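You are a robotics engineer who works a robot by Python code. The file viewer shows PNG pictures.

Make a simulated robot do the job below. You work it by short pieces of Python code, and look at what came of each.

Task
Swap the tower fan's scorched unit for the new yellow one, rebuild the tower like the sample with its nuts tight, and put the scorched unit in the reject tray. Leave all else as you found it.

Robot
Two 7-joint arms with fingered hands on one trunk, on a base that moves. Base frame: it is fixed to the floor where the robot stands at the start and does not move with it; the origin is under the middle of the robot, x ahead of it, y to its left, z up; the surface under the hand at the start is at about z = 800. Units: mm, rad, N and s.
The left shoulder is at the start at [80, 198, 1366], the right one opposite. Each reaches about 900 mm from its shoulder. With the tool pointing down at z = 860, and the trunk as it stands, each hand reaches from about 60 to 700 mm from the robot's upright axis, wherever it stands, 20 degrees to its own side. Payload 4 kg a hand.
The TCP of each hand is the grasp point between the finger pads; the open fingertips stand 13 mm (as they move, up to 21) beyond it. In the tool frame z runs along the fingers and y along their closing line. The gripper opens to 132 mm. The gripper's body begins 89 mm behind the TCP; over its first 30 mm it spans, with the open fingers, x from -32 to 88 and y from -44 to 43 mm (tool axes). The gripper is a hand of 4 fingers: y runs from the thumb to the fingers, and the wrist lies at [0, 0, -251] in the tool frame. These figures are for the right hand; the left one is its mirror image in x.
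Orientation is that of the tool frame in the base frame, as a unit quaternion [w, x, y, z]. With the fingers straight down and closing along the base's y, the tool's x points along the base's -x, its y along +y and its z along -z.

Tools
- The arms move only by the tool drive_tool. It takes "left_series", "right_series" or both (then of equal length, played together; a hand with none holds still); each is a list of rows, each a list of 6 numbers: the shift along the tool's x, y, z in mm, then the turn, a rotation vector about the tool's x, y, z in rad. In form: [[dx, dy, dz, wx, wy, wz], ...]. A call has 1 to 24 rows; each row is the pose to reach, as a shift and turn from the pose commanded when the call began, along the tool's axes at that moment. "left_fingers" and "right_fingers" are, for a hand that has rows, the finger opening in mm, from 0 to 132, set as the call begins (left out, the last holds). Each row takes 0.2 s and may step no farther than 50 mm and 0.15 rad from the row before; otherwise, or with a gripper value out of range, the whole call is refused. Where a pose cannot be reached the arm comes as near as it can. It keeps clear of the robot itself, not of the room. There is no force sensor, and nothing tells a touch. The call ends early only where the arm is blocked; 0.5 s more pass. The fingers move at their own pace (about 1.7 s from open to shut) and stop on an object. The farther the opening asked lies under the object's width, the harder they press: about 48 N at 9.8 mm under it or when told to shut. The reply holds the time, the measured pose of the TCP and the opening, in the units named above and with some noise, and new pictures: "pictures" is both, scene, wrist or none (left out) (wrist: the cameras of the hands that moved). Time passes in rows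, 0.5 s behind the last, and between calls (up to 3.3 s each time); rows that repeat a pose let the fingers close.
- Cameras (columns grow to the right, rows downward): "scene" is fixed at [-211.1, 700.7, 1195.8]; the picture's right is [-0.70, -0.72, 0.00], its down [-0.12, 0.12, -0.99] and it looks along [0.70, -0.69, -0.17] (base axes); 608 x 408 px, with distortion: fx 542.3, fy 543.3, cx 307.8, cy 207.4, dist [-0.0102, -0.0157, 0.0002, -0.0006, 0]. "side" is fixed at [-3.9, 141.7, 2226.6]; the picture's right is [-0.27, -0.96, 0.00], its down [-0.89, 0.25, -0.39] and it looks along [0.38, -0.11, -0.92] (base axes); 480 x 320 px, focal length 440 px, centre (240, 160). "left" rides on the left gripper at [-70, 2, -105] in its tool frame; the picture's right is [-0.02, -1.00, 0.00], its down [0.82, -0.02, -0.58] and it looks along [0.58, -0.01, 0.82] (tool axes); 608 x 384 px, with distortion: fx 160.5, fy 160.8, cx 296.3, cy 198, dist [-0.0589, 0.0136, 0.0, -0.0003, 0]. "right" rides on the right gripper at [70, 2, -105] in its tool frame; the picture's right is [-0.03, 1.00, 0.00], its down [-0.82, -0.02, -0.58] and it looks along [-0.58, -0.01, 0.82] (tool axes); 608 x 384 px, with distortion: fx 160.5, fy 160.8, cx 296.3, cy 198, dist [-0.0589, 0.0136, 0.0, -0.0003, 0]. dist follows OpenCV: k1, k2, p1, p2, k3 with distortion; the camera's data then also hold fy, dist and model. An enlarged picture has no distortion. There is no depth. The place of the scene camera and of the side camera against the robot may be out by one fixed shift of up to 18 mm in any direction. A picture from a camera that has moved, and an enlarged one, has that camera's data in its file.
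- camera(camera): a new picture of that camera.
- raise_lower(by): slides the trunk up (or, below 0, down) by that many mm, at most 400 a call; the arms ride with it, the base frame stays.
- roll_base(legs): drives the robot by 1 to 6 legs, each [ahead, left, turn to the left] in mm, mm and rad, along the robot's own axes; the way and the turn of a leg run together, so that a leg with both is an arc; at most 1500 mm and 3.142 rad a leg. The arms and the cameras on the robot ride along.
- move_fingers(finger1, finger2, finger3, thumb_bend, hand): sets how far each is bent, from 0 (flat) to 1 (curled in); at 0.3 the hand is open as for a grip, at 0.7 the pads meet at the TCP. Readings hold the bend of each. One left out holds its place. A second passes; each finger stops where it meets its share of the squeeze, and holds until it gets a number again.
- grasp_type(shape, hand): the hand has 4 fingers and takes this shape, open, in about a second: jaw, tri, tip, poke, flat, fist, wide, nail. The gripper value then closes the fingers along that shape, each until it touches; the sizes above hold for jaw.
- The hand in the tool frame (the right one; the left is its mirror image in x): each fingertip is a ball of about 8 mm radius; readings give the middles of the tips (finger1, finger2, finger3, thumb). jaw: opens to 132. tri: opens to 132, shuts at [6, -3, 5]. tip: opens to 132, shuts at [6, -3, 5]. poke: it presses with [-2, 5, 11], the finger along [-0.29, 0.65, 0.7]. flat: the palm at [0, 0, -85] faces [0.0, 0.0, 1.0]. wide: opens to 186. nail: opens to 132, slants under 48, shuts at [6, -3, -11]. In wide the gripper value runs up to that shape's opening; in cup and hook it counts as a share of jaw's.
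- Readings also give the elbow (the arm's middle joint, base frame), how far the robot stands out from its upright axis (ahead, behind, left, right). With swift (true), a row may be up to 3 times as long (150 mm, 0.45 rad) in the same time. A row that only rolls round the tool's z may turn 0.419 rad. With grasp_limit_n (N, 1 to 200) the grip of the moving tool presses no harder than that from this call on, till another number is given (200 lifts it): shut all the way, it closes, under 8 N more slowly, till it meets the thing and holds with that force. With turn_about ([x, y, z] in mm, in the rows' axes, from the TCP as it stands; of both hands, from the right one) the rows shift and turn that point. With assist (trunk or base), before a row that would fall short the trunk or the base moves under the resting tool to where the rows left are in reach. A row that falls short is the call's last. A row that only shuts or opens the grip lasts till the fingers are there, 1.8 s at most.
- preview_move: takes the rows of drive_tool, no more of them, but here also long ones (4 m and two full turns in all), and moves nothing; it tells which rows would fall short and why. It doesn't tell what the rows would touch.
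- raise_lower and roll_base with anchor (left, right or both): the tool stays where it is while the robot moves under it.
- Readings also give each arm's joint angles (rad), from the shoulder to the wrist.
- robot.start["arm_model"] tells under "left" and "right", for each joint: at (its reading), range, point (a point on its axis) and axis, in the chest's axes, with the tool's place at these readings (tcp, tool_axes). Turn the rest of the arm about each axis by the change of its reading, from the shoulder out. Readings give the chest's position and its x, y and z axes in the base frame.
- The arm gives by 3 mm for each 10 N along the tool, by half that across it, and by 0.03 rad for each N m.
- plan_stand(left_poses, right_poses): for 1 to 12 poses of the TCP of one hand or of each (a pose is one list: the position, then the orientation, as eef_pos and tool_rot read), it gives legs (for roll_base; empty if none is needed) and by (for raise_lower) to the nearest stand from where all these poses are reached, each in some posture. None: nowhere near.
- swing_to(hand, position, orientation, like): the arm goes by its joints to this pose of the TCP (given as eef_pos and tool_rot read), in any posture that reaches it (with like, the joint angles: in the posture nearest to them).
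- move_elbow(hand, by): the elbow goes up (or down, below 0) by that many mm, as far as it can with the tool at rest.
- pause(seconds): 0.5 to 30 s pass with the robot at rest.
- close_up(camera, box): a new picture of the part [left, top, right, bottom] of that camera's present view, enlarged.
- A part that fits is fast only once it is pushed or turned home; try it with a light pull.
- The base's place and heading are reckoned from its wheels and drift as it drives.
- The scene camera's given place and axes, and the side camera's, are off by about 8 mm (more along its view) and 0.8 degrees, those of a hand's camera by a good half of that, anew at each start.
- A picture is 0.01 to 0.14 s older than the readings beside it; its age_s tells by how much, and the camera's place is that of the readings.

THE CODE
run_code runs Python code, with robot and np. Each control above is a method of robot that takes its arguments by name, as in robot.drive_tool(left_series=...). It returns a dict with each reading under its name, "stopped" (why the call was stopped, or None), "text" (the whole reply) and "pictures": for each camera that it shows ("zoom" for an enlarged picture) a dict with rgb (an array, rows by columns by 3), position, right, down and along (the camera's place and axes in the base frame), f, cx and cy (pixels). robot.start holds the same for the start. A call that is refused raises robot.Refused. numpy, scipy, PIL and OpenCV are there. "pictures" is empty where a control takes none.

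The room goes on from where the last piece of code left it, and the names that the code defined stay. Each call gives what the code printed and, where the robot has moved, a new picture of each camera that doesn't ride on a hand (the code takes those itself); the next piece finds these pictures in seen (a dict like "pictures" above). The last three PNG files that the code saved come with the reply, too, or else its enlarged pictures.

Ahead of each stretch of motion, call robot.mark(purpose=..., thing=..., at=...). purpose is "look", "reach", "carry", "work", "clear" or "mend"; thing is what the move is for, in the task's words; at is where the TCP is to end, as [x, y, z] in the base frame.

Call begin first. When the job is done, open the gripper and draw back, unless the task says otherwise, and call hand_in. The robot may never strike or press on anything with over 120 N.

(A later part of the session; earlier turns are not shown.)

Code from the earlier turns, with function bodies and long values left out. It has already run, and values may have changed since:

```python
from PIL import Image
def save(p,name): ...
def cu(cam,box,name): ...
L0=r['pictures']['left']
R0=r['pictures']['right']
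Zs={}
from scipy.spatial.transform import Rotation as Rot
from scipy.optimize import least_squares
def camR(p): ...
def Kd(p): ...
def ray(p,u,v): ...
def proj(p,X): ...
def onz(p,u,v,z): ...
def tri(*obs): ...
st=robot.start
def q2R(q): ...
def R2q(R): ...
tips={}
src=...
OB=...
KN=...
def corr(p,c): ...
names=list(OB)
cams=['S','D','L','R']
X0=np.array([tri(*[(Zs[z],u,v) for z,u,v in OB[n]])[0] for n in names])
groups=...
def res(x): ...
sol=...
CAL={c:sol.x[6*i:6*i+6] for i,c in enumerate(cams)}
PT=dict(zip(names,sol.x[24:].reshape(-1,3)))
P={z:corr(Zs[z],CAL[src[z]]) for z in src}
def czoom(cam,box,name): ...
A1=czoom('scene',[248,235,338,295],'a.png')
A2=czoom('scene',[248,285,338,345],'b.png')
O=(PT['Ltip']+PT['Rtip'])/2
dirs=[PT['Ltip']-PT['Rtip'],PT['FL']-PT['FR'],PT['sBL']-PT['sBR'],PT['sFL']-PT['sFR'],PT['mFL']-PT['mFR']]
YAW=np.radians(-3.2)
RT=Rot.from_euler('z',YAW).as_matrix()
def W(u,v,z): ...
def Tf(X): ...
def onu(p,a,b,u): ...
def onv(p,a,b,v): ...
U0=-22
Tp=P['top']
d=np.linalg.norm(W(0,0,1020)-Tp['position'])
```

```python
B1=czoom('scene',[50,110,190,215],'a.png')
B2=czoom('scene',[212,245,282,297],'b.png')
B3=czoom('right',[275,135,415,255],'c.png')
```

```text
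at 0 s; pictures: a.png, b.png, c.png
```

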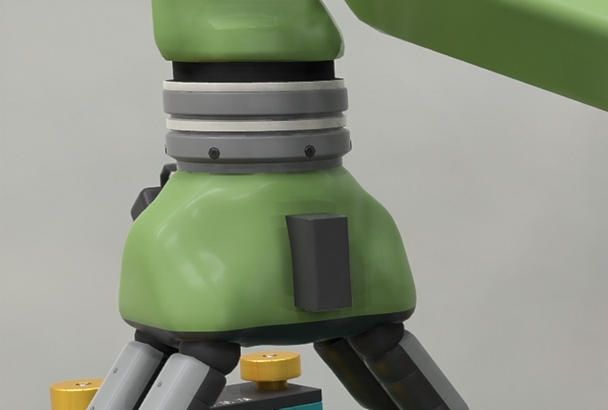

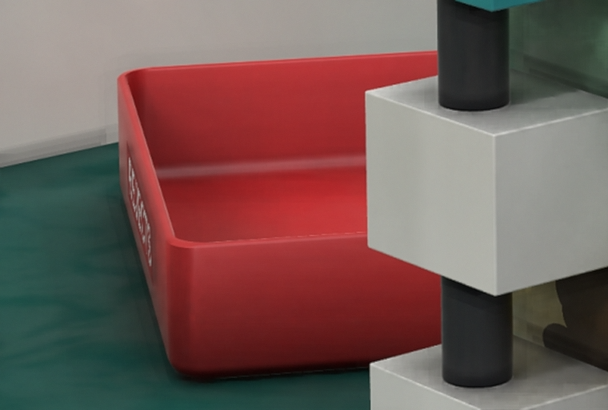

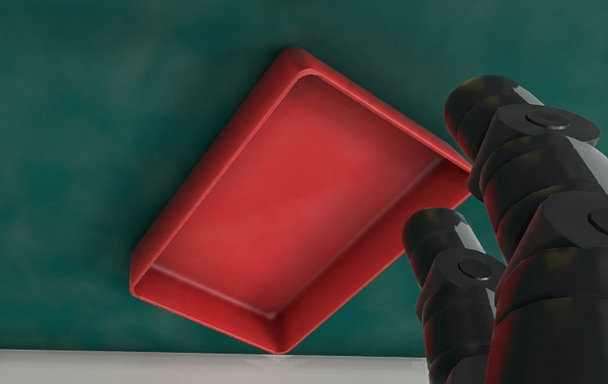

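```python
B4=czoom('left',[470,175,608,262],'a.png')
B5=czoom('side',[245,145,285,180],'b.png')
B6=czoom('side',[105,103,165,143],'c.png')
```

```text
at 0 s; pictures: a.png, b.png, c.png
```

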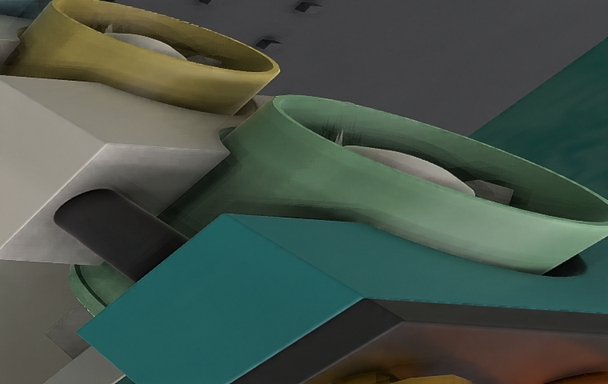

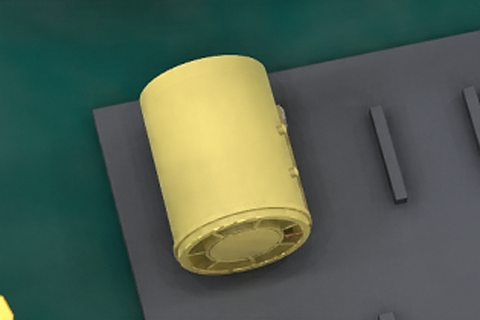

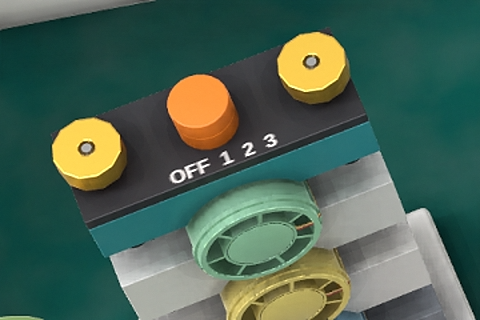

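```python
from scipy.spatial.transform import Slerp
from scipy.interpolate import PchipInterpolator
RD=np.diag([-1.,1,-1])
def Rz(a): return Rot.from_euler('z',a).as_matrix()
def Rdown(yaw): return Rz(yaw)@RD
AM=robot.start['arm_model']
def fk(h,q,chest=None):
    m=AM[h]; R=np.eye(3); t=np.zeros(3)
    for i in range(7):
        a=np.array(m['axis'][i]);a/=np.linalg.norm(a);p=np.array(m['point'][i])
        Ri=Rot.from_rotvec(a*(q[i]-m['at'][i])).as_matrix(); t=t+R@(p-Ri@p); R=R@Ri
    c=chest or robot.start
    C=np.array(c['chest axes']).T
    return np.array(c['chest position'])+C@(R@np.array(m['tcp'])+t), C@R@np.array(m['tool_axes']).T
print(fk('right',st['right_joint angles']))
def ikpath(h,q,poses):
    q=np.array(q,float); out=[]
    for p,R in poses:
        for it in range(30):
            p0,R0_=fk(h,q); e=np.r_[(p-p0)/300,Rot.from_matrix(R@R0_.T).as_rotvec()]
            if np.linalg.norm(e)<1e-4: break
            J=np.zeros((6,7))
            for i in range(7):
                d=np.zeros(7);d[i]=1e-4;p1,R1=fk(h,q+d);J[:,i]=np.r_[(p1-p0)/300,Rot.from_matrix(R1@R0_.T).as_rotvec()]/1e-4
            q=q+np.linalg.pinv(J)@e*0.7
        out.append(q.copy())
    return out
np.set_printoptions(precision=2)
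p0=np.array(st['right_eef_pos'])
for tgt in [W(0,-45.8,1030),W(0,45.8,1030),W(0,0,1070),W(0,0,935),np.array([545,-167,850]),np.array([720,-80,850])]:
    print(tgt,ikpath('right',st['right_joint angles'],[(p0+(tgt-p0)*s,RD) for s in np.linspace(0,1,8)])[-1])
d=RD.T@(W(0,-45.8,1065)-p0)
for a in (1.5,2.2,2.8,3.2):
    r=robot.preview_move(right_series=[[*d,0,0,min(a,1.5)],[*d,0,0,a]]); print(a,r['text'])
```

```text
(array([ 609.4, -171.4,  987.5]), array([[-1., -0.,  0.],
       [-0.,  1.,  0.],
       [-0.,  0., -1.]]))
[ 439.61   43.27 1030.  ] [-0.59 -0.1   1.24  0.96  1.57  3.14  0.59]
[ 444.72  134.72 1030.  ] [-0.74  0.27  0.84  0.99  1.59  3.13  0.75]
[ 442.17   88.99 1070.  ] [-0.67  0.04  1.33  0.72  1.53  3.18  0.63]
[442.17  88.99 935.  ] [-0.67  0.28  0.33  1.42  1.97  2.73  1.07]
[ 545 -167  850] [-0.07  0.3   0.18  1.3   2.35  2.23  0.84]
[720 -80 850] [  43.07  -30.56   39.01  -16.42   29.8    -5.92 -122.13]
1.5 every row is in reach
right fingertips at the last pose, as now bent (base frame): [[511.0, 66.0, 1061.0], [514.0, 30.0, 1061.0], [366.0, 20.0, 1061.0], [364.0, 56.0, 1061.0]]
2.2 right hand would fall short: row 2 (row 2: joint 6, 7 at its end (1 is at the shoulder); short by 2.0 mm and 0.052 rad; another posture of the arm reaches the last pose; with assist the robot looks for a place from which the rows are in reach)
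right fingertips at the last pose, as now bent (base frame): [[509.0, 14.0, 1061.0], [488.0, -15.0, 1061.0], [368.0, 72.0, 1061.0], [390.0, 101.0, 1061.0]]
2.8 right hand would fall short: row 2 (row 2: joint 6, 7 at its end (1 is at the shoulder); short by 1.0 mm and 0.646 rad; another posture of the arm reaches the last pose; with assist the robot looks for a place from which the rows are in reach)
right fingertips at the last pose, as now bent (base frame): [[481.0, -21.0, 1061.0], [447.0, -33.0, 1061.0], [397.0, 107.0, 1061.0], [431.0, 119.0, 1061.0]]
3.2 right hand would fall short: row 2 (row 2: joint 6, 7 at its end (1 is at the shoulder); short by 1.0 mm and 1.065 rad; another posture of the arm reaches the last pose; with assist the robot looks for a place from which the rows are in reach)
right fingertips at the last pose, as now bent (base frame): [[452.0, -32.0, 1061.0], [417.0, -30.0, 1061.0], [425.0, 118.0, 1061.0], [461.0, 116.0, 1061.0]]
at 0 s; pictures: scene, side
```

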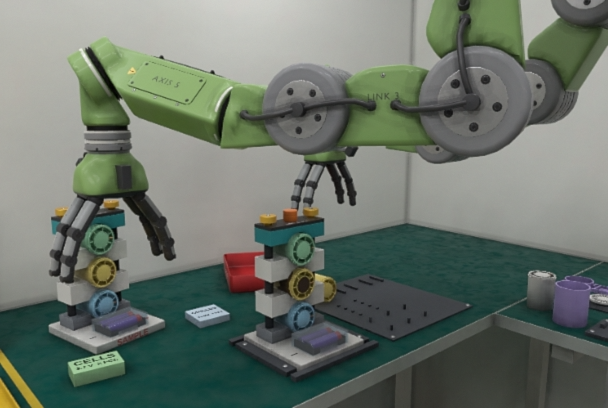

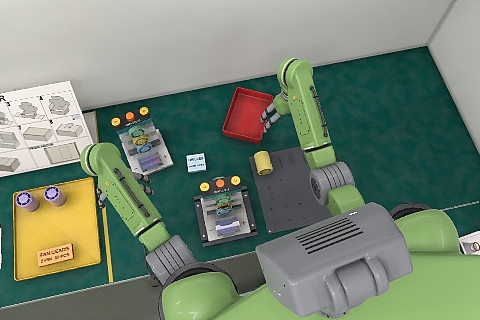

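```python
def ikbest(h,p,R,dz=0,q0=None,n=6,seed=0):
    rng=np.array(AM[h]['range']); lo,hi=rng.T; best=None; rs=np.random.RandomState(seed)
    q0=np.array(st[h+'_joint angles'] if q0 is None else q0)
    def f(q):
        p1,R1=fk(h,q); p1=p1+[0,0,dz]
        m=np.minimum(q-lo,hi-q)
        return np.r_[(p1-p),Rot.from_matrix(R1@R.T).as_rotvec()*300,np.exp(-m/0.15)*1.0]
    s=least_squares(f,np.clip(q0,lo+.01,hi-.01),bounds=(lo,hi))
    return s.x,np.linalg.norm(s.fun[:6]),np.min(np.minimum(s.x-lo,hi-s.x))
cs=[onz(B3,*a,838) for a in [(292,48),(131,268),(280,352),(480,180)]]
print(np.array(cs))
print(tri((B3,300,50),(B2,180,243)), tri((B3,280,352),(B2,122,72)))
for dz in (0,50,-50):
  print('dz',dz)
  for tgt in [W(0,-45.8,1030),W(0,45.8,1030),W(0,45.8,1075),W(0,0,1075),W(0,0,935),np.array([450,-220,825]),np.array([545,-167,850]),np.array([700,-80,850])]:
    print(tgt,*ikbest('right',tgt,RD,dz))
```

```text
[[ 623.52 -102.44  838.  ]
 [ 770.17 -189.43  838.  ]
 [ 860.71  -77.65  838.  ]
 [ 704.94   20.16  838.  ]]
(array([684.85, -39.15, 805.98]), [63.8, 63.8]) (array([860.83, -77.44, 838.97]), [0.9, 0.9])
dz 0
[ 439.61   43.27 1030.  ] [-0.59 -0.19  1.47  0.71  2.02  2.66  1.04] 0.004787441256249446 0.1865662363713041
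[ 444.72  134.72 1030.  ] [-0.74  0.14  1.27  0.52  2.16  2.5   1.32] 0.0004170910913875235 0.36030642082803643
[ 444.72  134.72 1075.  ] [-0.74  0.19  1.4   0.39  2.07  2.61  1.24] 0.0020260244651510665 0.2528972910885172
[ 442.17   88.99 1075.  ] [-0.67  0.01  1.53  0.48  1.99  2.71  1.09] 0.009431154498345458 0.12957030746979892
[442.17  88.99 935.  ] [-0.67 -0.03  1.05  0.82  2.28  2.33  1.38] 2.512758253385729e-05 0.5347513244291995
[ 450 -220  825] [ 0.06 -0.06  0.29  1.56  2.33  2.26  0.7 ] 2.0744848555292004e-05 0.53444469820852
[ 545 -167  850] [-0.07  0.28  0.23  1.27  2.35  2.22  0.85] 3.348101329288914e-05 0.5104925096596755
[700 -80 850] [-0.19  1.17 -0.21  0.33  2.72  1.45  1.34] 29.170035984172806 0.13878473221259835
dz 50
[ 439.61   43.27 1030.  ] [-0.59 -0.19  1.29  0.83  2.15  2.51  1.17] 0.0004981846705516697 0.35160169033975297
[ 444.72  134.72 1030.  ] [-0.74  0.12  1.11  0.63  2.25  2.38  1.41] 6.279368156145149e-05 0.48304449831345275
[ 444.72  134.72 1075.  ] [-0.74  0.14  1.26  0.53  2.16  2.49  1.33] 0.000347611986097522 0.3726293624609407
[ 442.17   88.99 1075.  ] [-0.67 -0.03  1.37  0.63  2.1   2.57  1.2 ] 0.0012616849005404828 0.28806019932187654
[442.17  88.99 935.  ] [-0.67  0.1   0.64  1.07  2.31  2.28  1.41] 1.499162879702233e-05 0.5497989883485608
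[ 450 -220  825] [0.06 0.01 0.14 1.5  2.46 2.03 0.83] 0.00015468870724327246 0.40073820678464855
[ 545 -167  850] [-0.07  0.33  0.11  1.18  2.48  1.99  0.98] 0.00019900973185507575 0.3790308895633969
[700 -80 850] [-0.19  1.09 -0.21  0.33  2.77  1.32  1.39] 46.425682328606996 0.09210849017205813
dz -50
[ 439.61   43.27 1030.  ] [-0.59 -0.15  1.65  0.55  1.89  2.81  0.91] 0.04677428631574643 0.0072942503281812066
[ 444.72  134.72 1030.  ] [-0.74  0.2   1.41  0.38  2.06  2.62  1.23] 0.002397360548035171 0.24142641681301225
[ 444.72  134.72 1075.  ] [-0.74  0.28  1.51  0.23  1.97  2.72  1.14] 0.010255247142066728 0.14101596947253547
[ 442.17   88.99 1075.  ] [-0.67  0.1   1.66  0.3   1.85  2.85  0.95] 0.10304258477685267 8.881784197001252e-16
[442.17  88.99 935.  ] [-0.67 -0.04  1.24  0.72  2.19  2.46  1.29] 0.00023977573355275593 0.4012706640598154
[ 450 -220  825] [ 0.06 -0.34  0.92  1.24  2.3   2.29  0.67] 1.4712704966432163e-05 0.558125325101861
[ 545 -167  850] [-0.07  0.07  0.78  0.97  2.31  2.28  0.81] 1.4776929754560922e-05 0.5510929241703617
[700 -80 850] [-0.19  1.24 -0.21  0.33  2.67  1.58  1.29] 14.908443606803678 0.18941887301092697
at 0 s; pictures: none, as the robot has not moved
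```

```python
r=robot.camera(camera='right'); print(r.keys()); print(r['text'])
ps=np.array([robot.camera(camera='right')['pictures']['right']['position'] for i in range(6)]); print(ps)
r=robot.preview_move(right_series=[[0,0,0,0,0,0]]); print(r.keys())
```

```text
dict_keys(['stopped', 'text', 'taken', 'pictures'])
taken
[[ 542.4 -171.3 1091.8]
 [ 542.4 -171.3 1091.8]
 [ 542.4 -171.3 1091.8]
 [ 542.4 -171.3 1091.8]
 [ 542.4 -171.3 1091.8]
 [ 542.4 -171.3 1091.8]]
dict_keys(['stopped', 'text', 'every row is in reach', 'right fingertips at the last pose, as now bent (base frame)', 'pictures'])
at 0 s; pictures: scene, side
```

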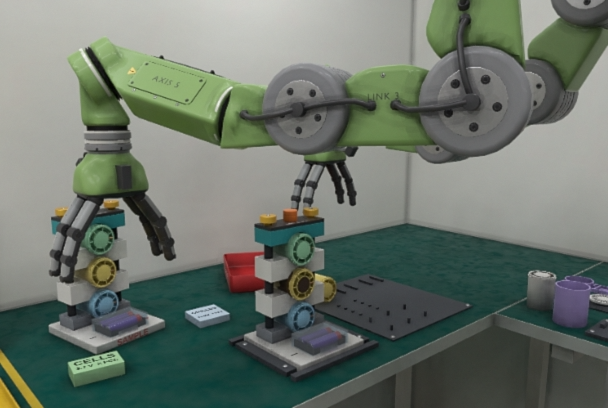

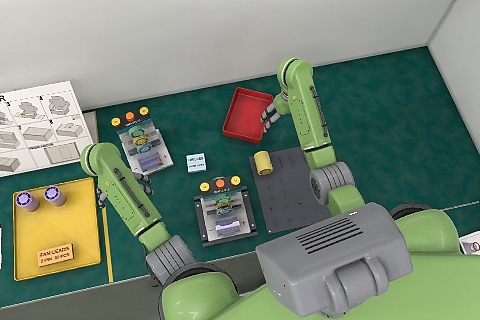

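```python
CMD={h:dict(p=np.array(st[h+'_eef_pos'],float),yaw=0.0,tilt=np.zeros(3)) for h in ('left','right')}
LAST={}
def poseR(yaw,tilt): return Rot.from_rotvec(tilt).as_matrix()@Rdown(yaw)
def meas(h,r=None):
    r=r or LAST['r']; return np.array(r[h+'_eef_pos']),q2R(r[h+'_tool_rot'])
def tipsW(h,r=None):
    r=r or LAST['r']; p,R=meas(h,r); return p+np.array(r[h+'_fingertips'])@R.T
def report(h,r):
    p,R=meas(h,r); c=CMD[h]; e=Rot.from_matrix(R@poseR(c['yaw'],c['tilt']).T).as_rotvec()
    print(f"{h} t={r['clock']} stop={r['stopped']} pos {p} T{Tf(p)} err {p-c['p']} roterr(mrad) {e*1000} yaw {c['yaw']:.2f} grip {r[h+'_grip_width']} q {np.array(r[h+'_joint angles'])} chest z {r['chest position'][2]}")
    print('   tips',r[h+'_fingertips'],'bend',r[h+'_bend'])
def plan(h,wps,v=42,w=0.14,rad=25,ramp=2.0):
    c=CMD[h]; pts=[np.r_[c['p'],c['yaw'],c['tilt']]]
    for wp in wps:
        p=wp[0]; yaw=wp[1] if len(wp)>1 and wp[1] is not None else pts[-1][3]; tl=wp[2] if len(wp)>2 else pts[-1][4:]
        pts.append(np.r_[p,yaw,tl])
    pts=np.array(pts,float); D=[pts[0]]
    for i in range(1,len(pts)-1):
        a,b,c2=pts[i-1],pts[i],pts[i+1]
        la=max(np.linalg.norm((b-a)[:3]),1e-6); lb=max(np.linalg.norm((c2-b)[:3]),1e-6)
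        s=b+(a-b)*min(rad/la,.45); e=b+(c2-b)*min(rad/lb,.45)
        for t in np.linspace(0,1,15): D.append((1-t)**2*s+2*t*(1-t)*b+t*t*e)
    D.append(pts[-1]); D=np.array(D); dd=np.diff(D,axis=0)
    seg=np.maximum(np.linalg.norm(dd[:,:3],axis=1)/v,np.linalg.norm(dd[:,3:],axis=1)/w)+1e-9
    s=np.r_[0,np.cumsum(seg)]; L=s[-1]; n=max(1,int(np.ceil(L+ramp*min(1,L/2))))
    tt=np.arange(n)+.5; vel=np.minimum(1,np.minimum(tt,n-tt)/max(ramp,1e-6)); ss=np.cumsum(vel)/vel.sum()*L
    return np.array([np.interp(ss,s,D[:,k]) for k in range(7)]).T
def torows(h,path):
    c=CMD[h]; R0_=poseR(c['yaw'],c['tilt']); rows=[]
    for x in path:
        d=R0_.T@(x[:3]-c['p'])
        if np.allclose(x[4:],c['tilt'],atol=1e-9): wv=np.array([0,0,-(x[3]-c['yaw'])])
        else: wv=Rot.from_matrix(R0_.T@poseR(x[3],x[4:])).as_rotvec()
        rows.append([float(a) for a in np.r_[d,wv]])
    return rows
def play(h,path,fingers=None,quiet=False,**kw):
    path=np.array(path); nch=int(np.ceil(len(path)/24))
    for k,ch in enumerate(np.array_split(path,nch)):
        a={h+'_series':torows(h,ch)}
        if fingers is not None and k==0: a[h+'_fingers']=float(fingers)
        r=robot.drive_tool(**a,**kw); LAST['r']=r
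        CMD[h]=dict(p=ch[-1,:3].copy(),yaw=float(ch[-1,3]),tilt=ch[-1,4:].copy())
        if r['stopped'] or 'short' in r['text'] or 'block' in r['text']:
            print('!!',r['text']); report(h,r); raise RuntimeError('stopped')
    if not quiet: report(h,r)
    return r
def go(h,wps,fingers=None,v=42,w=0.14,rad=25,ramp=2.0,**kw): return play(h,plan(h,wps,v,w,rad,ramp),fingers,**kw)
def grip(h,val,n=1,**kw):
    c=CMD[h]; return play(h,[np.r_[c['p'],c['yaw'],c['tilt']]]*n,val,**kw)
def prev(h,wps,**kw):
    path=plan(h,wps,**kw); idx=np.unique(np.linspace(0,len(path)-1,min(24,len(path))).round().astype(int))
    print(len(path),robot.preview_move(**{h+'_series':torows(h,path[idx])})['text'])
YU=YAW-np.pi/2
robot.mark(purpose='reach',thing='right nut',at=list(W(0,-45.8,1030)))
r=robot.raise_lower(by=50); LAST['r']=r
for h in CMD: CMD[h]['p'][2]+=50; report(h,r)
wps=[(np.array([560,-110,1068.]),YU*0.35),(W(0,-45.8,1062),YU)]
prev('right',wps)
r=go('right',wps,fingers=26,rad=60)
print(r['text'])
C1=czoom('scene',[245,140,365,240],'a.png')
p=robot.camera(camera='right')['pictures']['right']; save(p,'b.png')
p=robot.camera(camera='left')['pictures']['left']; save(p,'c.png')
```

```text
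left t=1.2 stop=None pos [ 504.3  365.7 1035.4] T[  46.59  279.74 1035.4 ] err [ 1.1  0.2 -1.2] roterr(mrad) [ 0.  2. -4.] yaw 0.00 grip 132.1 q [ 0.38 -0.14  1.46  0.51  0.85 -2.32  2.05] chest z 1415.0
   tips [[-18.3, 73.8, 5.4], [18.0, 74.3, 5.3], [17.8, -73.5, 5.7], [-18.1, -74.3, 4.7]] bend [0.3, 0.3, 0.3, 0.3]
right t=1.2 stop=None pos [ 611.5 -171.2 1035.7] T[ 183.6  -250.34 1035.7 ] err [ 0.2  0.6 -0.6] roterr(mrad) [0. 2. 0.] yaw 0.00 grip 132.0 q [-0.05  0.5   0.43  1.07  2.03  2.65  0.51] chest z 1415.0
   tips [[17.5, 74.7, 5.1], [-17.6, 74.3, 4.7], [-18.0, -74.5, 5.2], [18.5, -74.5, 5.0]] bend [0.3, 0.3, 0.3, 0.3]
14 every row is in reach
right fingertips at the last pose, as now bent (base frame): [[514.0, 57.0, 1058.0], [512.0, 21.0, 1058.0], [364.0, 29.0, 1058.0], [366.0, 65.0, 1058.0]]
right t=4.5 stop=None pos [ 441.3   44.2 1062.7] T[   1.64  -44.77 1062.7 ] err [1.69 0.93 0.7 ] roterr(mrad) [ 1.53  4.2  -0.71] yaw -1.63 grip 24.6 q [-0.59 -0.08  1.08  1.06  1.83  2.88  2.47] chest z 1430.2
   tips [[17.0, 21.1, 4.8], [-18.4, 21.0, 5.6], [-18.0, -21.4, 4.2], [18.3, -20.3, 5.4]] bend [0.62, 0.62, 0.62, 0.63]
clock: 4.5
left_eef_pos: [504.0, 367.1, 1034.8]
left_tool_rot: [0.0, 0.001, 1.0, -0.001]
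left_grip_width: 132.1
left_shape: jaw
left_bend: [0.3, 0.3, 0.3, 0.3]
left_fingertips: [[-18.3, 73.8, 5.4], [18.0, 74.3, 5.3], [17.8, -73.5, 5.7], [-18.1, -74.3, 4.7]]
left_joint angles: [0.379, -0.126, 1.361, 0.602, 0.857, -2.325, 2.049]
left_elbow: [217.2, 251.8, 1241.5]
right_eef_pos: [441.3, 44.2, 1062.7]
right_tool_rot: [-0.002, 0.727, 0.687, -0.001]
right_grip_width: 24.6
right_shape: jaw
right_bend: [0.62, 0.62, 0.62, 0.63]
right_fingertips: [[17.0, 21.1, 4.8], [-18.4, 21.0, 5.6], [-18.0, -21.4, 4.2], [18.3, -20.3, 5.4]]
right_joint angles: [-0.59, -0.084, 1.084, 1.065, 1.829, 2.882, 2.471]
right_elbow: [200.3, -114.7, 1202.5]
right joints allow a turn about the tool's z of: [0.524, -5.76]
trunk travel left (down, up): [-825.0, 15.0]
robot x, y, heading: [0.4, -2.5, -0.0]
stands out: [599.0, 275.0, 450.0, 290.0]
chest position: [3.4, 1.3, 1430.2]
chest axes: [[1.0, 0.0, -0.0023], [0.0, 1.0, -0.001], [0.0023, 0.001, 1.0]]
at 4 s; pictures: scene, side, a.png, b.png, c.png
```

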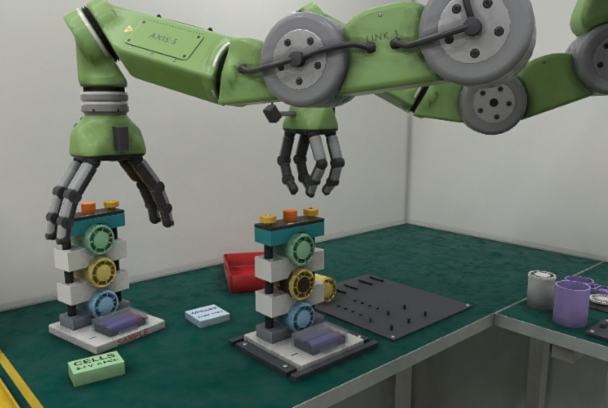

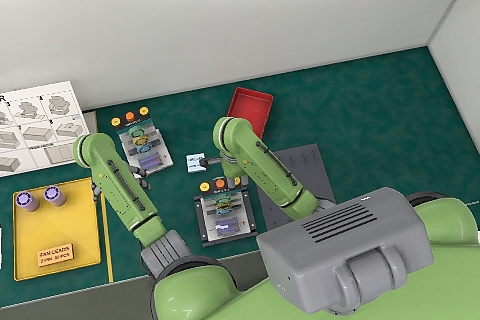

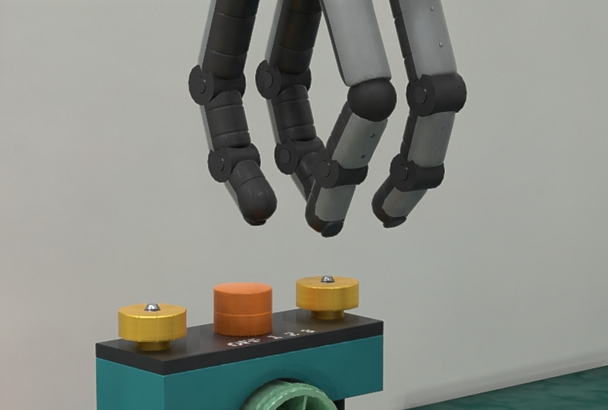

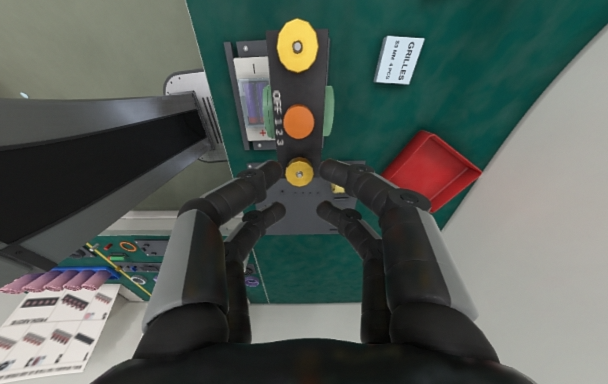

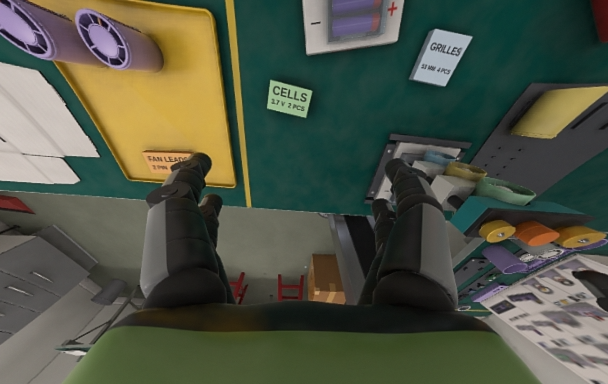

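```python
C2=czoom('scene',[270,165,350,225],'a.png')
C3=czoom('right',[230,95,370,235],'b.png')
C4=czoom('right',[235,10,365,140],'c.png')
tw=tipsW('right'); print(tw)
print('scene tips',proj(C2,tw),'hand tips',proj(C3,tw))
print('rod R',proj(C3,PT['Rtip']),'knob',proj(C3,PT['knob']),'rod L',proj(C4,PT['Ltip']))
```

```text
[[ 463.31   59.99 1057.83]
 [ 461.2    24.65 1056.99]
 [ 418.9    27.44 1058.57]
 [ 422.04   63.63 1057.41]]
scene tips [[193.86 164.32]
 [300.03 154.28]
 [412.9  166.68]
 [300.34 185.52]] hand tips [[374.66 218.35]
 [364.05 318.98]
 [228.96 323.13]
 [218.92 215.94]]
rod R [[291.58 226.56]] knob [[285.68  84.6 ]] rod L [[281.29 116.65]]
at 4 s; pictures: a.png, b.png, c.png
```

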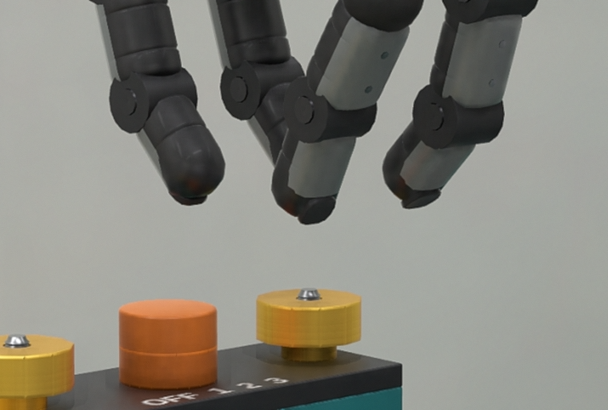

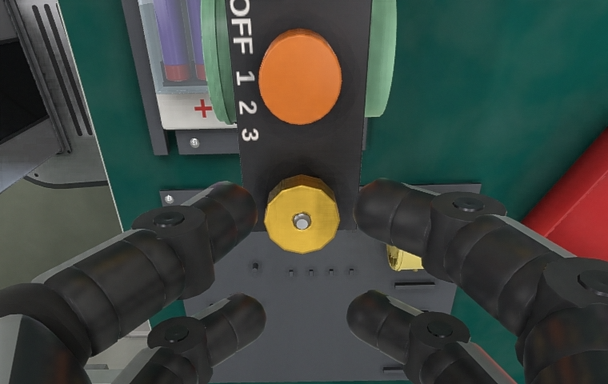

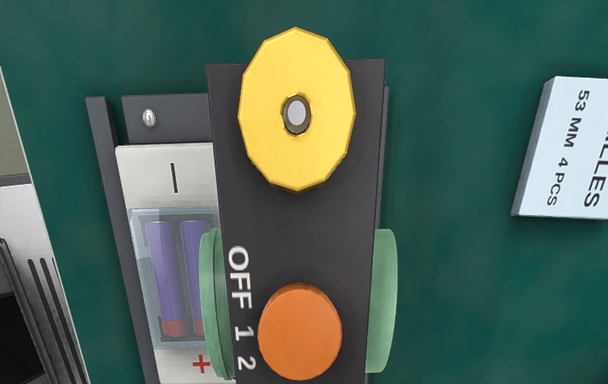

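```python
def uncorr(p,c):
    q=dict(p); R2=camR(p); R=R2@Rot.from_rotvec(c[3:6]).as_matrix().T
    q['position']=np.array(p['position'])-R@c[:3]; q['right'],q['down'],q['along']=R.T; return q
Zs['C2']=uncorr(C2,CAL['S']);Zs['C3']=uncorr(C3,CAL['R']);Zs['C4']=uncorr(C4,CAL['R'])
src.update(C2='S',C3='R',C4='R')
p_,R_=meas('right'); print('cam in tool now',R_.T@(Zs['C3']['position']-p_), 'start',q2R(st['right_tool_rot']).T@(R0['position']-np.array(st['right_eef_pos'])))
print(Rot.from_matrix(R_.T@camR(Zs['C3'])).as_rotvec(),Rot.from_matrix(q2R(st['right_tool_rot']).T@camR(R0)).as_rotvec())
OB['Rtip'].append(('C3',302,223));OB['Ltip'].append(('C4',296,113));OB['knob'].append(('C3',300,77))
OB['sFL'].append(('C4',149,117));OB['sFR'].append(('C3',195,143));OB['mscr'].append(('C3',169,198))
OB['FL'].append(('C4',206,65));OB['BL'].append(('C4',385,59));OB['FR'].append(('C3',242,230))
OB['gBL'].append(('C4',555,77));OB['gBR'].append(('C4',521,215))
KN+=[('C3',tw[0],385,210),('C3',tw[1],371,314),('C3',tw[2],241,318),('C3',tw[3],226,211),('C2',tw[0],194,167),('C2',tw[2],413,169),('C2',tw[3],303,187)]
def runBA():
    global CAL,PT,P,sol,names
    names=list(OB)
    X0=np.array([PT[n] if n in PT else tri(*[(corr(Zs[z],CAL[src[z]]),u,v) for z,u,v in OB[n]])[0] for n in names])
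    sol=least_squares(res,np.r_[np.concatenate([CAL[c] for c in cams]),X0.ravel()],loss='soft_l1',x_scale=np.r_[np.tile([1,1,1,.002,.002,.002],4),np.ones(X0.size)],max_nfev=25)
    CAL={c:sol.x[6*i:6*i+6] for i,c in enumerate(cams)}
    for c in cams: print(c,CAL[c][:3],np.degrees(CAL[c][3:]))
    PT=dict(zip(names,sol.x[24:].reshape(-1,3))); P={z:corr(Zs[z],CAL[src[z]]) for z in src}
runBA()
for n in ['Rtip','Ltip','knob','sFL','sFR','mscr','FL','BL','FR','gBL','gBR','gBLb','r1n','r4f','mFL']: print(n,PT[n],[ (z,np.round(proj(P[z],PT[n])[0]-[u,v],1).tolist()) for z,u,v in OB[n]])
for z,Xi,u,v in KN: print(z,(proj(P[z],Xi)[0]-[u,v])*np.linalg.norm(Xi-P[z]['position'])/P[z]['f'],end='; ')
for a,b in [((127,104),(466,203)),((301,108),(168,219)),((235,88),(438,330)),((432,118),(175,337))]:
    X,e=tri((P['C2'],*a),(P['C3'],*b)); print('\njoint cap',R_.T@(X-p_),e)
```

```text
cam in tool now [  68.52    2.59 -104.32] start [  69.11    0.5  -105.36]
[-0.48 -0.49  1.54] [-0.48 -0.49  1.54]
S [ 2.83 -0.21 14.1 ] [-0.52  0.47 -0.03]
D [-9.27 -1.24  2.03] [ 0.19 -0.08  0.03]
L [-1.11  0.75  0.51] [ 0.2   0.06 -0.15]
R [-3.76 -2.59  5.22] [ 0.12  0.07 -0.23]
Rtip [ 441.17   42.26 1026.57] [('top', [-1.1, 0.3]), ('stop', [0.6, 0.2]), ('C3', [-0.6, 0.7])]
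Ltip [ 446.04  133.9  1026.52] [('top', [0.3, 0.1]), ('stop', [0.4, 0.2]), ('l1', [0.4, -0.1]), ('C4', [0.1, -0.5])]
knob [ 443.27   88.41 1027.53] [('top', [-1.6, 0.3]), ('stop', [-0.5, -0.3]), ('C3', [-1.8, 3.5])]
sFL [362.89 174.34 810.22] [('bS', [0.4, 0.5]), ('bD', [-0.2, -0.4]), ('C4', [0.2, -0.1])]
sFR [354.32  10.27 810.21] [('bS', [-0.3, -0.3]), ('bD', [-0.2, -0.3]), ('mS', [0.3, 0.5]), ('C3', [0.0, 0.1])]
mscr [319.29 -38.58 805.55] [('mS', [-0.2, 0.1]), ('mD2', [-0.2, 0.1]), ('C3', [-0.2, 1.2])]
FL [ 424.84  146.8  1008.87] [('top', [-0.1, -1.0]), ('stop', [-0.0, -1.2]), ('C4', [-1.2, -0.0])]
BL [ 468.23  144.37 1009.2 ] [('top', [-0.1, 0.0]), ('stop', [0.5, 0.2]), ('C4', [0.2, -0.2])]
FR [ 417.3    32.64 1009.52] [('top', [0.7, 1.7]), ('stop', [-0.2, -0.3]), ('C3', [0.8, -0.6])]
gBL [593.71 172.26 813.47] [('gS', [0.3, 0.1]), ('gD', [0.6, 0.1]), ('gL', [0.6, -0.4]), ('gR', [0.6, -0.3]), ('C4', [0.6, -0.5])]
gBR [586.71 110.85 813.6 ] [('gS', [0.1, -0.8]), ('gD', [-1.0, -0.6]), ('gL', [-0.6, 0.2]), ('gR', [-0.3, 0.6]), ('C4', [-2.7, 0.3])]
gBLb [593.62 172.05 800.63] [('gS', [0.5, -0.4]), ('gL', [-0.7, -0.5])]
r1n [ 525.87 -148.72  808.28] [('r1', [0.9, 0.2]), ('mS', [-0.2, -0.3]), ('mD', [1.5, 0.2])]
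r4f [ 558.63 -273.45  808.26] [('r1', [0.5, 0.0]), ('mS', [0.4, -0.8])]
mFL [594.85 -45.72 803.53] [('r1', [-0.6, -0.1]), ('mD', [-0.6, 0.2])]
fL [0.95 0.56]; fL [0.41 0.49]; fL [-2.9 -0.9]; fL [-0.39  0.7 ]; fR [ 2.5  -0.46]; fR [ 1.68 -2.09]; fR [ 1.25 -2.23]; fR [ 1.53 -2.32]; sfR [ 0.74 -0.26]; sfR [ 0.05 -0.12]; sfL [ 1.1  -0.56]; sfL [-1.72 -1.45]; sfL [-0.22  0.28]; sfL [ 1.08 -0.77]; dfR [-1.91  0.64]; dfR [-1.21  2.29]; dfL [1.38 1.39]; dfL [-2.52  1.  ]; dfL [-1.35  1.04]; C3 [-0.9   0.78]; C3 [-0.4   0.16]; C3 [-2.11  0.11]; C3 [-0.17 -0.24]; C2 [ 0.28 -0.79]; C2 [ 0.29 -0.64]; C2 [-0.32 -0.45]; 
joint cap [26.08 36.7  -9.52] [0.0, 0.0]

joint cap [ 26.23 -29.1  -14.93] [0.1, 0.1]

joint cap [-10.16  36.68 -10.78] [0.5, 0.5]

joint cap [-11.48 -35.17 -10.27] [0.7, 0.7]
at 4 s; pictures: none, as the robot has not moved
```

```python
from PIL import ImageDraw
HC={}
Rct=Rot.from_matrix([R_.T@camR(Zs['C3']),q2R(st['right_tool_rot']).T@camR(R0)]).mean().as_matrix()
HC['right']=dict(p=np.array([68.8,1.5,-104.8])+Rct@CAL['R'][:3],R=Rct@Rot.from_rotvec(CAL['R'][3:]).as_matrix())
def intool(h,p):
    q=dict(p); q['position']=HC[h]['p']; q['right'],q['down'],q['along']=HC[h]['R'].T; return q
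def sphere_outline(p,c,r,n=40):
    d=np.array(c)-p['position'];L=np.linalg.norm(d);d/=L
    a=np.cross(d,[.3,.5,.8]);a/=np.linalg.norm(a);b=np.cross(d,a);t=np.linspace(0,2*np.pi,n)
    return proj(p,np.array(c)-d*r*r/L+r*np.sqrt(1-r*r/L/L)*(np.outer(np.cos(t),a)+np.outer(np.sin(t),b)))
def overlay(p,name,curves=(),pts=(),scale=2,gamma=0.65,crop=None):
    im=Image.fromarray((255*(p['rgb']/255.)**gamma).astype(np.uint8)); im=im.resize((im.width*scale,im.height*scale),Image.BICUBIC); d=ImageDraw.Draw(im)
    for c in curves: d.line([tuple((np.array(x)+.5)*scale-.5) for x in c],fill=(255,0,255),width=1)
    for x in pts:
        x=(np.array(x)+.5)*scale-.5; d.line([x[0]-5,x[1],x[0]+5,x[1]],fill=(255,0,0)); d.line([x[0],x[1]-5,x[0],x[1]+5],fill=(255,0,0))
    if crop: im=im.crop([c*scale for c in crop])
    im.save(name)
tp=np.array(LAST['r']['right_fingertips'])
H1=cu('right',[250,148,350,232],'a.png'); q=intool('right',H1)
overlay(q,'a.png',[sphere_outline(q,t,8) for t in tp],proj(q,tp))
q=intool('right',Zs['fR']); tp0=np.array(st['right_fingertips'])
overlay(q,'b.png',[sphere_outline(q,t,8) for t in tp0],proj(q,tp0))
q=P['C2']; overlay(q,'c.png',[sphere_outline(q,t,8) for t in tw],proj(q,tw))
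print(HC['right']['p'],H1['f'])
```

```text
[ 67.98  -2.29 -99.04] 727.0
at 4 s; pictures: a.png, b.png, c.png
```

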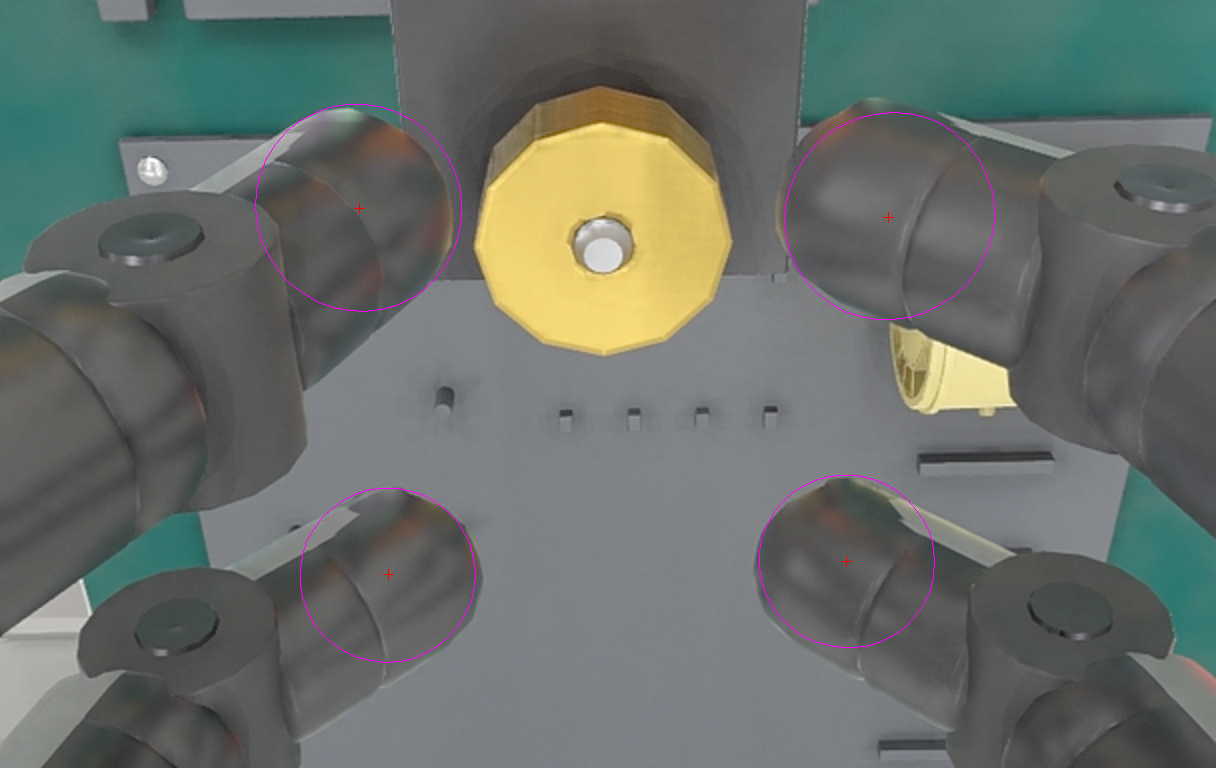

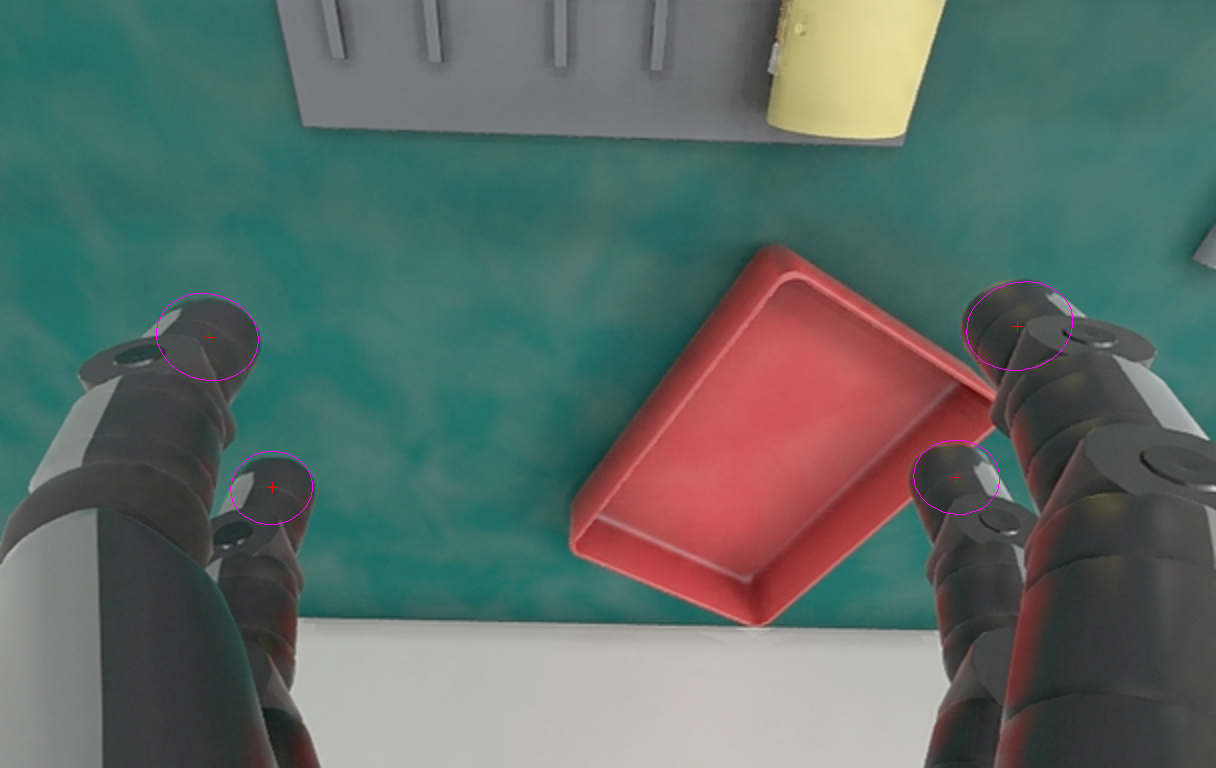

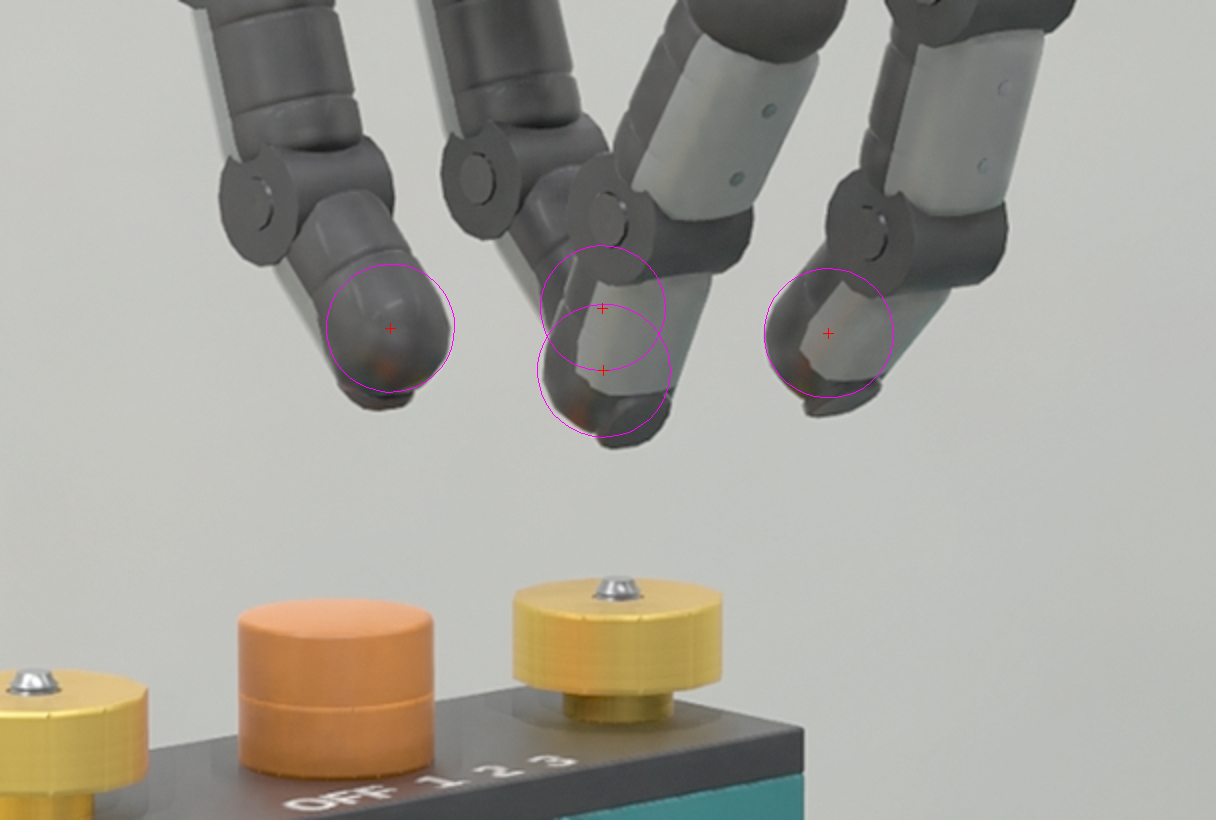

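```python
def hz(h,box,name=None):
    r=robot.close_up(camera=h,box=box); p=intool(h,r['pictures']['zoom'])
    if name: save(p,name)
    return p
O=(PT['Ltip']+PT['Rtip'])/2; O[2]=0; YAW=np.radians(-3.1); RT=Rz(YAW); YU=YAW-np.pi/2
q=intool('right',H1); xr=onz(q,301,127.5,35.8); print('rod in tool',xr,'other',onz(intool('right',Zs['C4']),296,113,35.8))
c=CMD['right']; NR=c['p']+poseR(c['yaw'],c['tilt'])@xr; print('rod in command frame',NR,'in measured frame',p_+R_@xr)
robot.mark(purpose='reach',thing='right nut',at=[NR[0],NR[1],1026.5])
r=go('right',[(np.array([NR[0],NR[1],1045]),YU-0.40),(np.array([NR[0],NR[1],NR[2]+0.3]),YU-0.45)],v=14,fingers=22)
H2=hz('right',[245,135,365,240],'a.png')
C5=czoom('scene',[270,180,350,240],'b.png')
```

```text
rod in tool [-1.93 -1.   35.8 ] other [90.01 -1.28 35.8 ]
rod in command frame [ 438.5    41.39 1026.2 ] in measured frame [ 440.04   42.38 1026.9 ]
right t=6.7 stop=None pos [ 439.3   41.9 1027. ] T[  -1.8   -46.35 1027.  ] err [0.8  0.51 0.5 ] roterr(mrad) [-5.48  1.41  1.12] yaw -2.07 grip 20.8 q [-0.59 -0.02  0.79  1.28  1.88  2.83  2.97] chest z 1431.8
   tips [[18.0, 19.6, 4.3], [-18.4, 19.0, 5.1], [-17.6, -19.1, 5.2], [17.9, -18.9, 5.6]] bend [0.63, 0.63, 0.63, 0.64]
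at 7 s; pictures: scene, side, a.png, b.png
```

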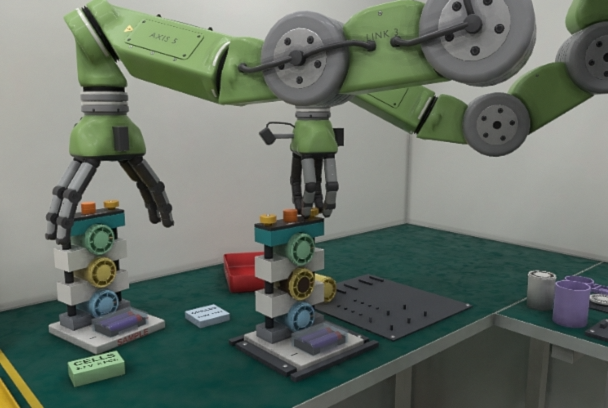

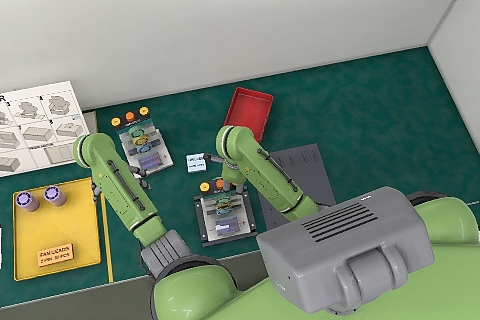

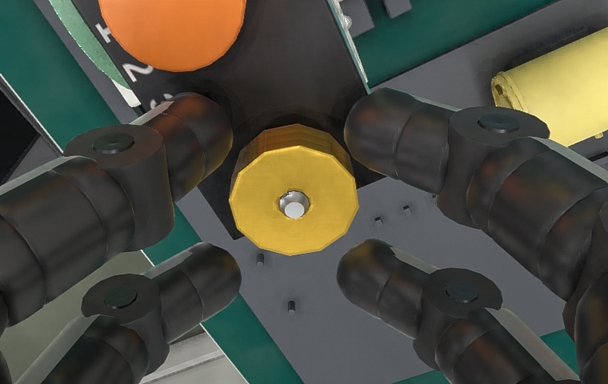

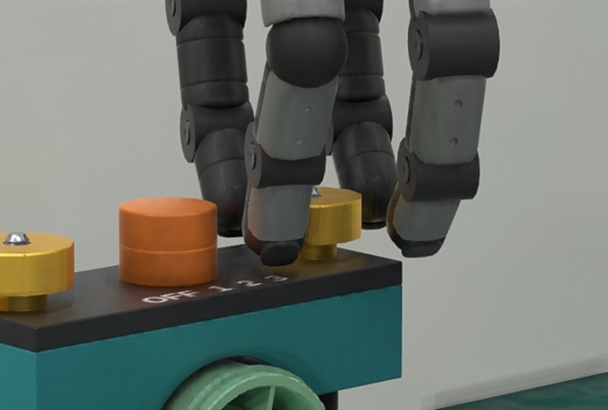

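```python
print('rod in tool',onz(H2,294,211,0.3),'nut top centre',onz(H2,294,201,2.7))
robot.mark(purpose='work',thing='right nut',at=list(CMD['right']['p']))
r=grip('right',0,grasp_limit_n=30)
H3=hz('right',[245,135,365,240],'a.png'); C6=czoom('scene',[270,180,350,240],'b.png')
```

```text
rod in tool [2.49 0.86 0.3 ] nut top centre [3.4  0.94 2.7 ]
right t=7.8 stop=None pos [ 439.8   42.3 1027. ] T[  -1.32  -45.92 1027.  ] err [1.3  0.91 0.5 ] roterr(mrad) [-5.48  1.41  3.86] yaw -2.07 grip 3.2 q [-0.59 -0.02  0.79  1.28  1.88  2.83  2.97] chest z 1431.8
   tips [[17.5, 14.0, 5.3], [-17.3, 6.1, 5.8], [-18.4, -5.4, 6.2], [19.0, -11.4, 5.2]] bend [0.67, 0.7, 0.7, 0.68]
at 8 s; pictures: scene, side, a.png, b.png
```

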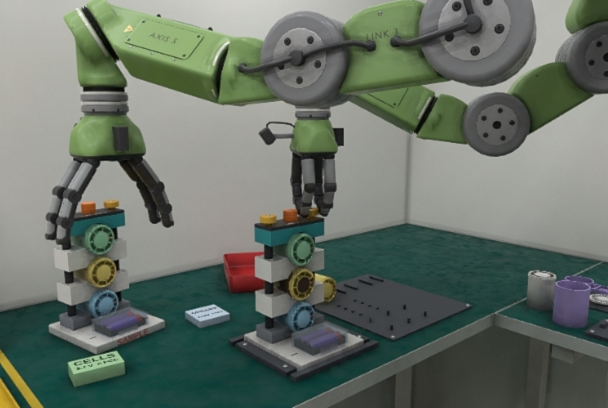

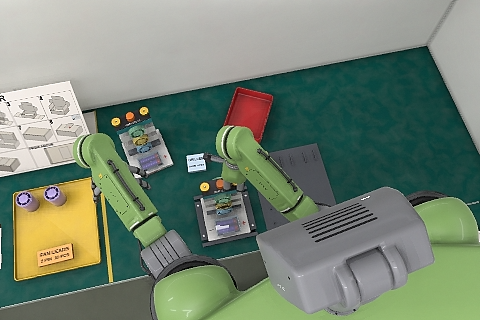

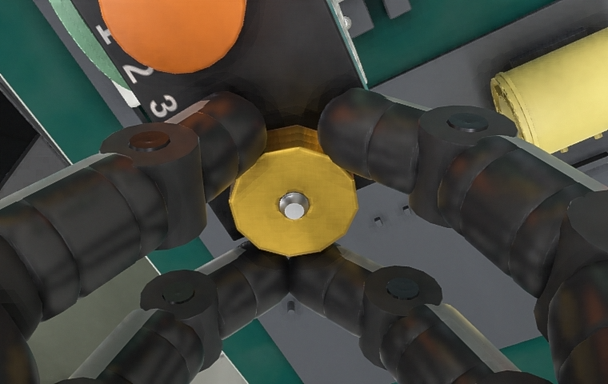

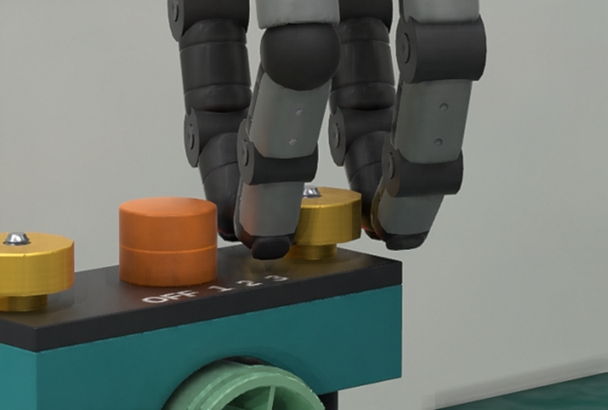

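```python
tw=tipsW('right'); overlay(C6,'b.png',[sphere_outline(C6,t,8) for t in tw],proj(C6,list(tw)+[PT['Rtip'],PT['Ltip']]),crop=(100,100,520,330),scale=3)
tp=np.array(LAST['r']['right_fingertips'])
def circ(c,r,n=48,R=np.eye(3),ph=0):
    t=np.linspace(0,2*np.pi,n+1)+ph; return np.array(c)+np.c_[r*np.cos(t),r*np.sin(t),0*t]@R.T
overlay(H3,'a.png',[sphere_outline(H3,t,8) for t in tp]+[proj(H3,circ([3.4,.94,2.7],13.3))],proj(H3,tp),crop=(100,0,500,330),scale=3)
print(H3['f'],C6['f'])
```

```text
577.9 3707.8
at 8 s; pictures: b.png, a.png
```

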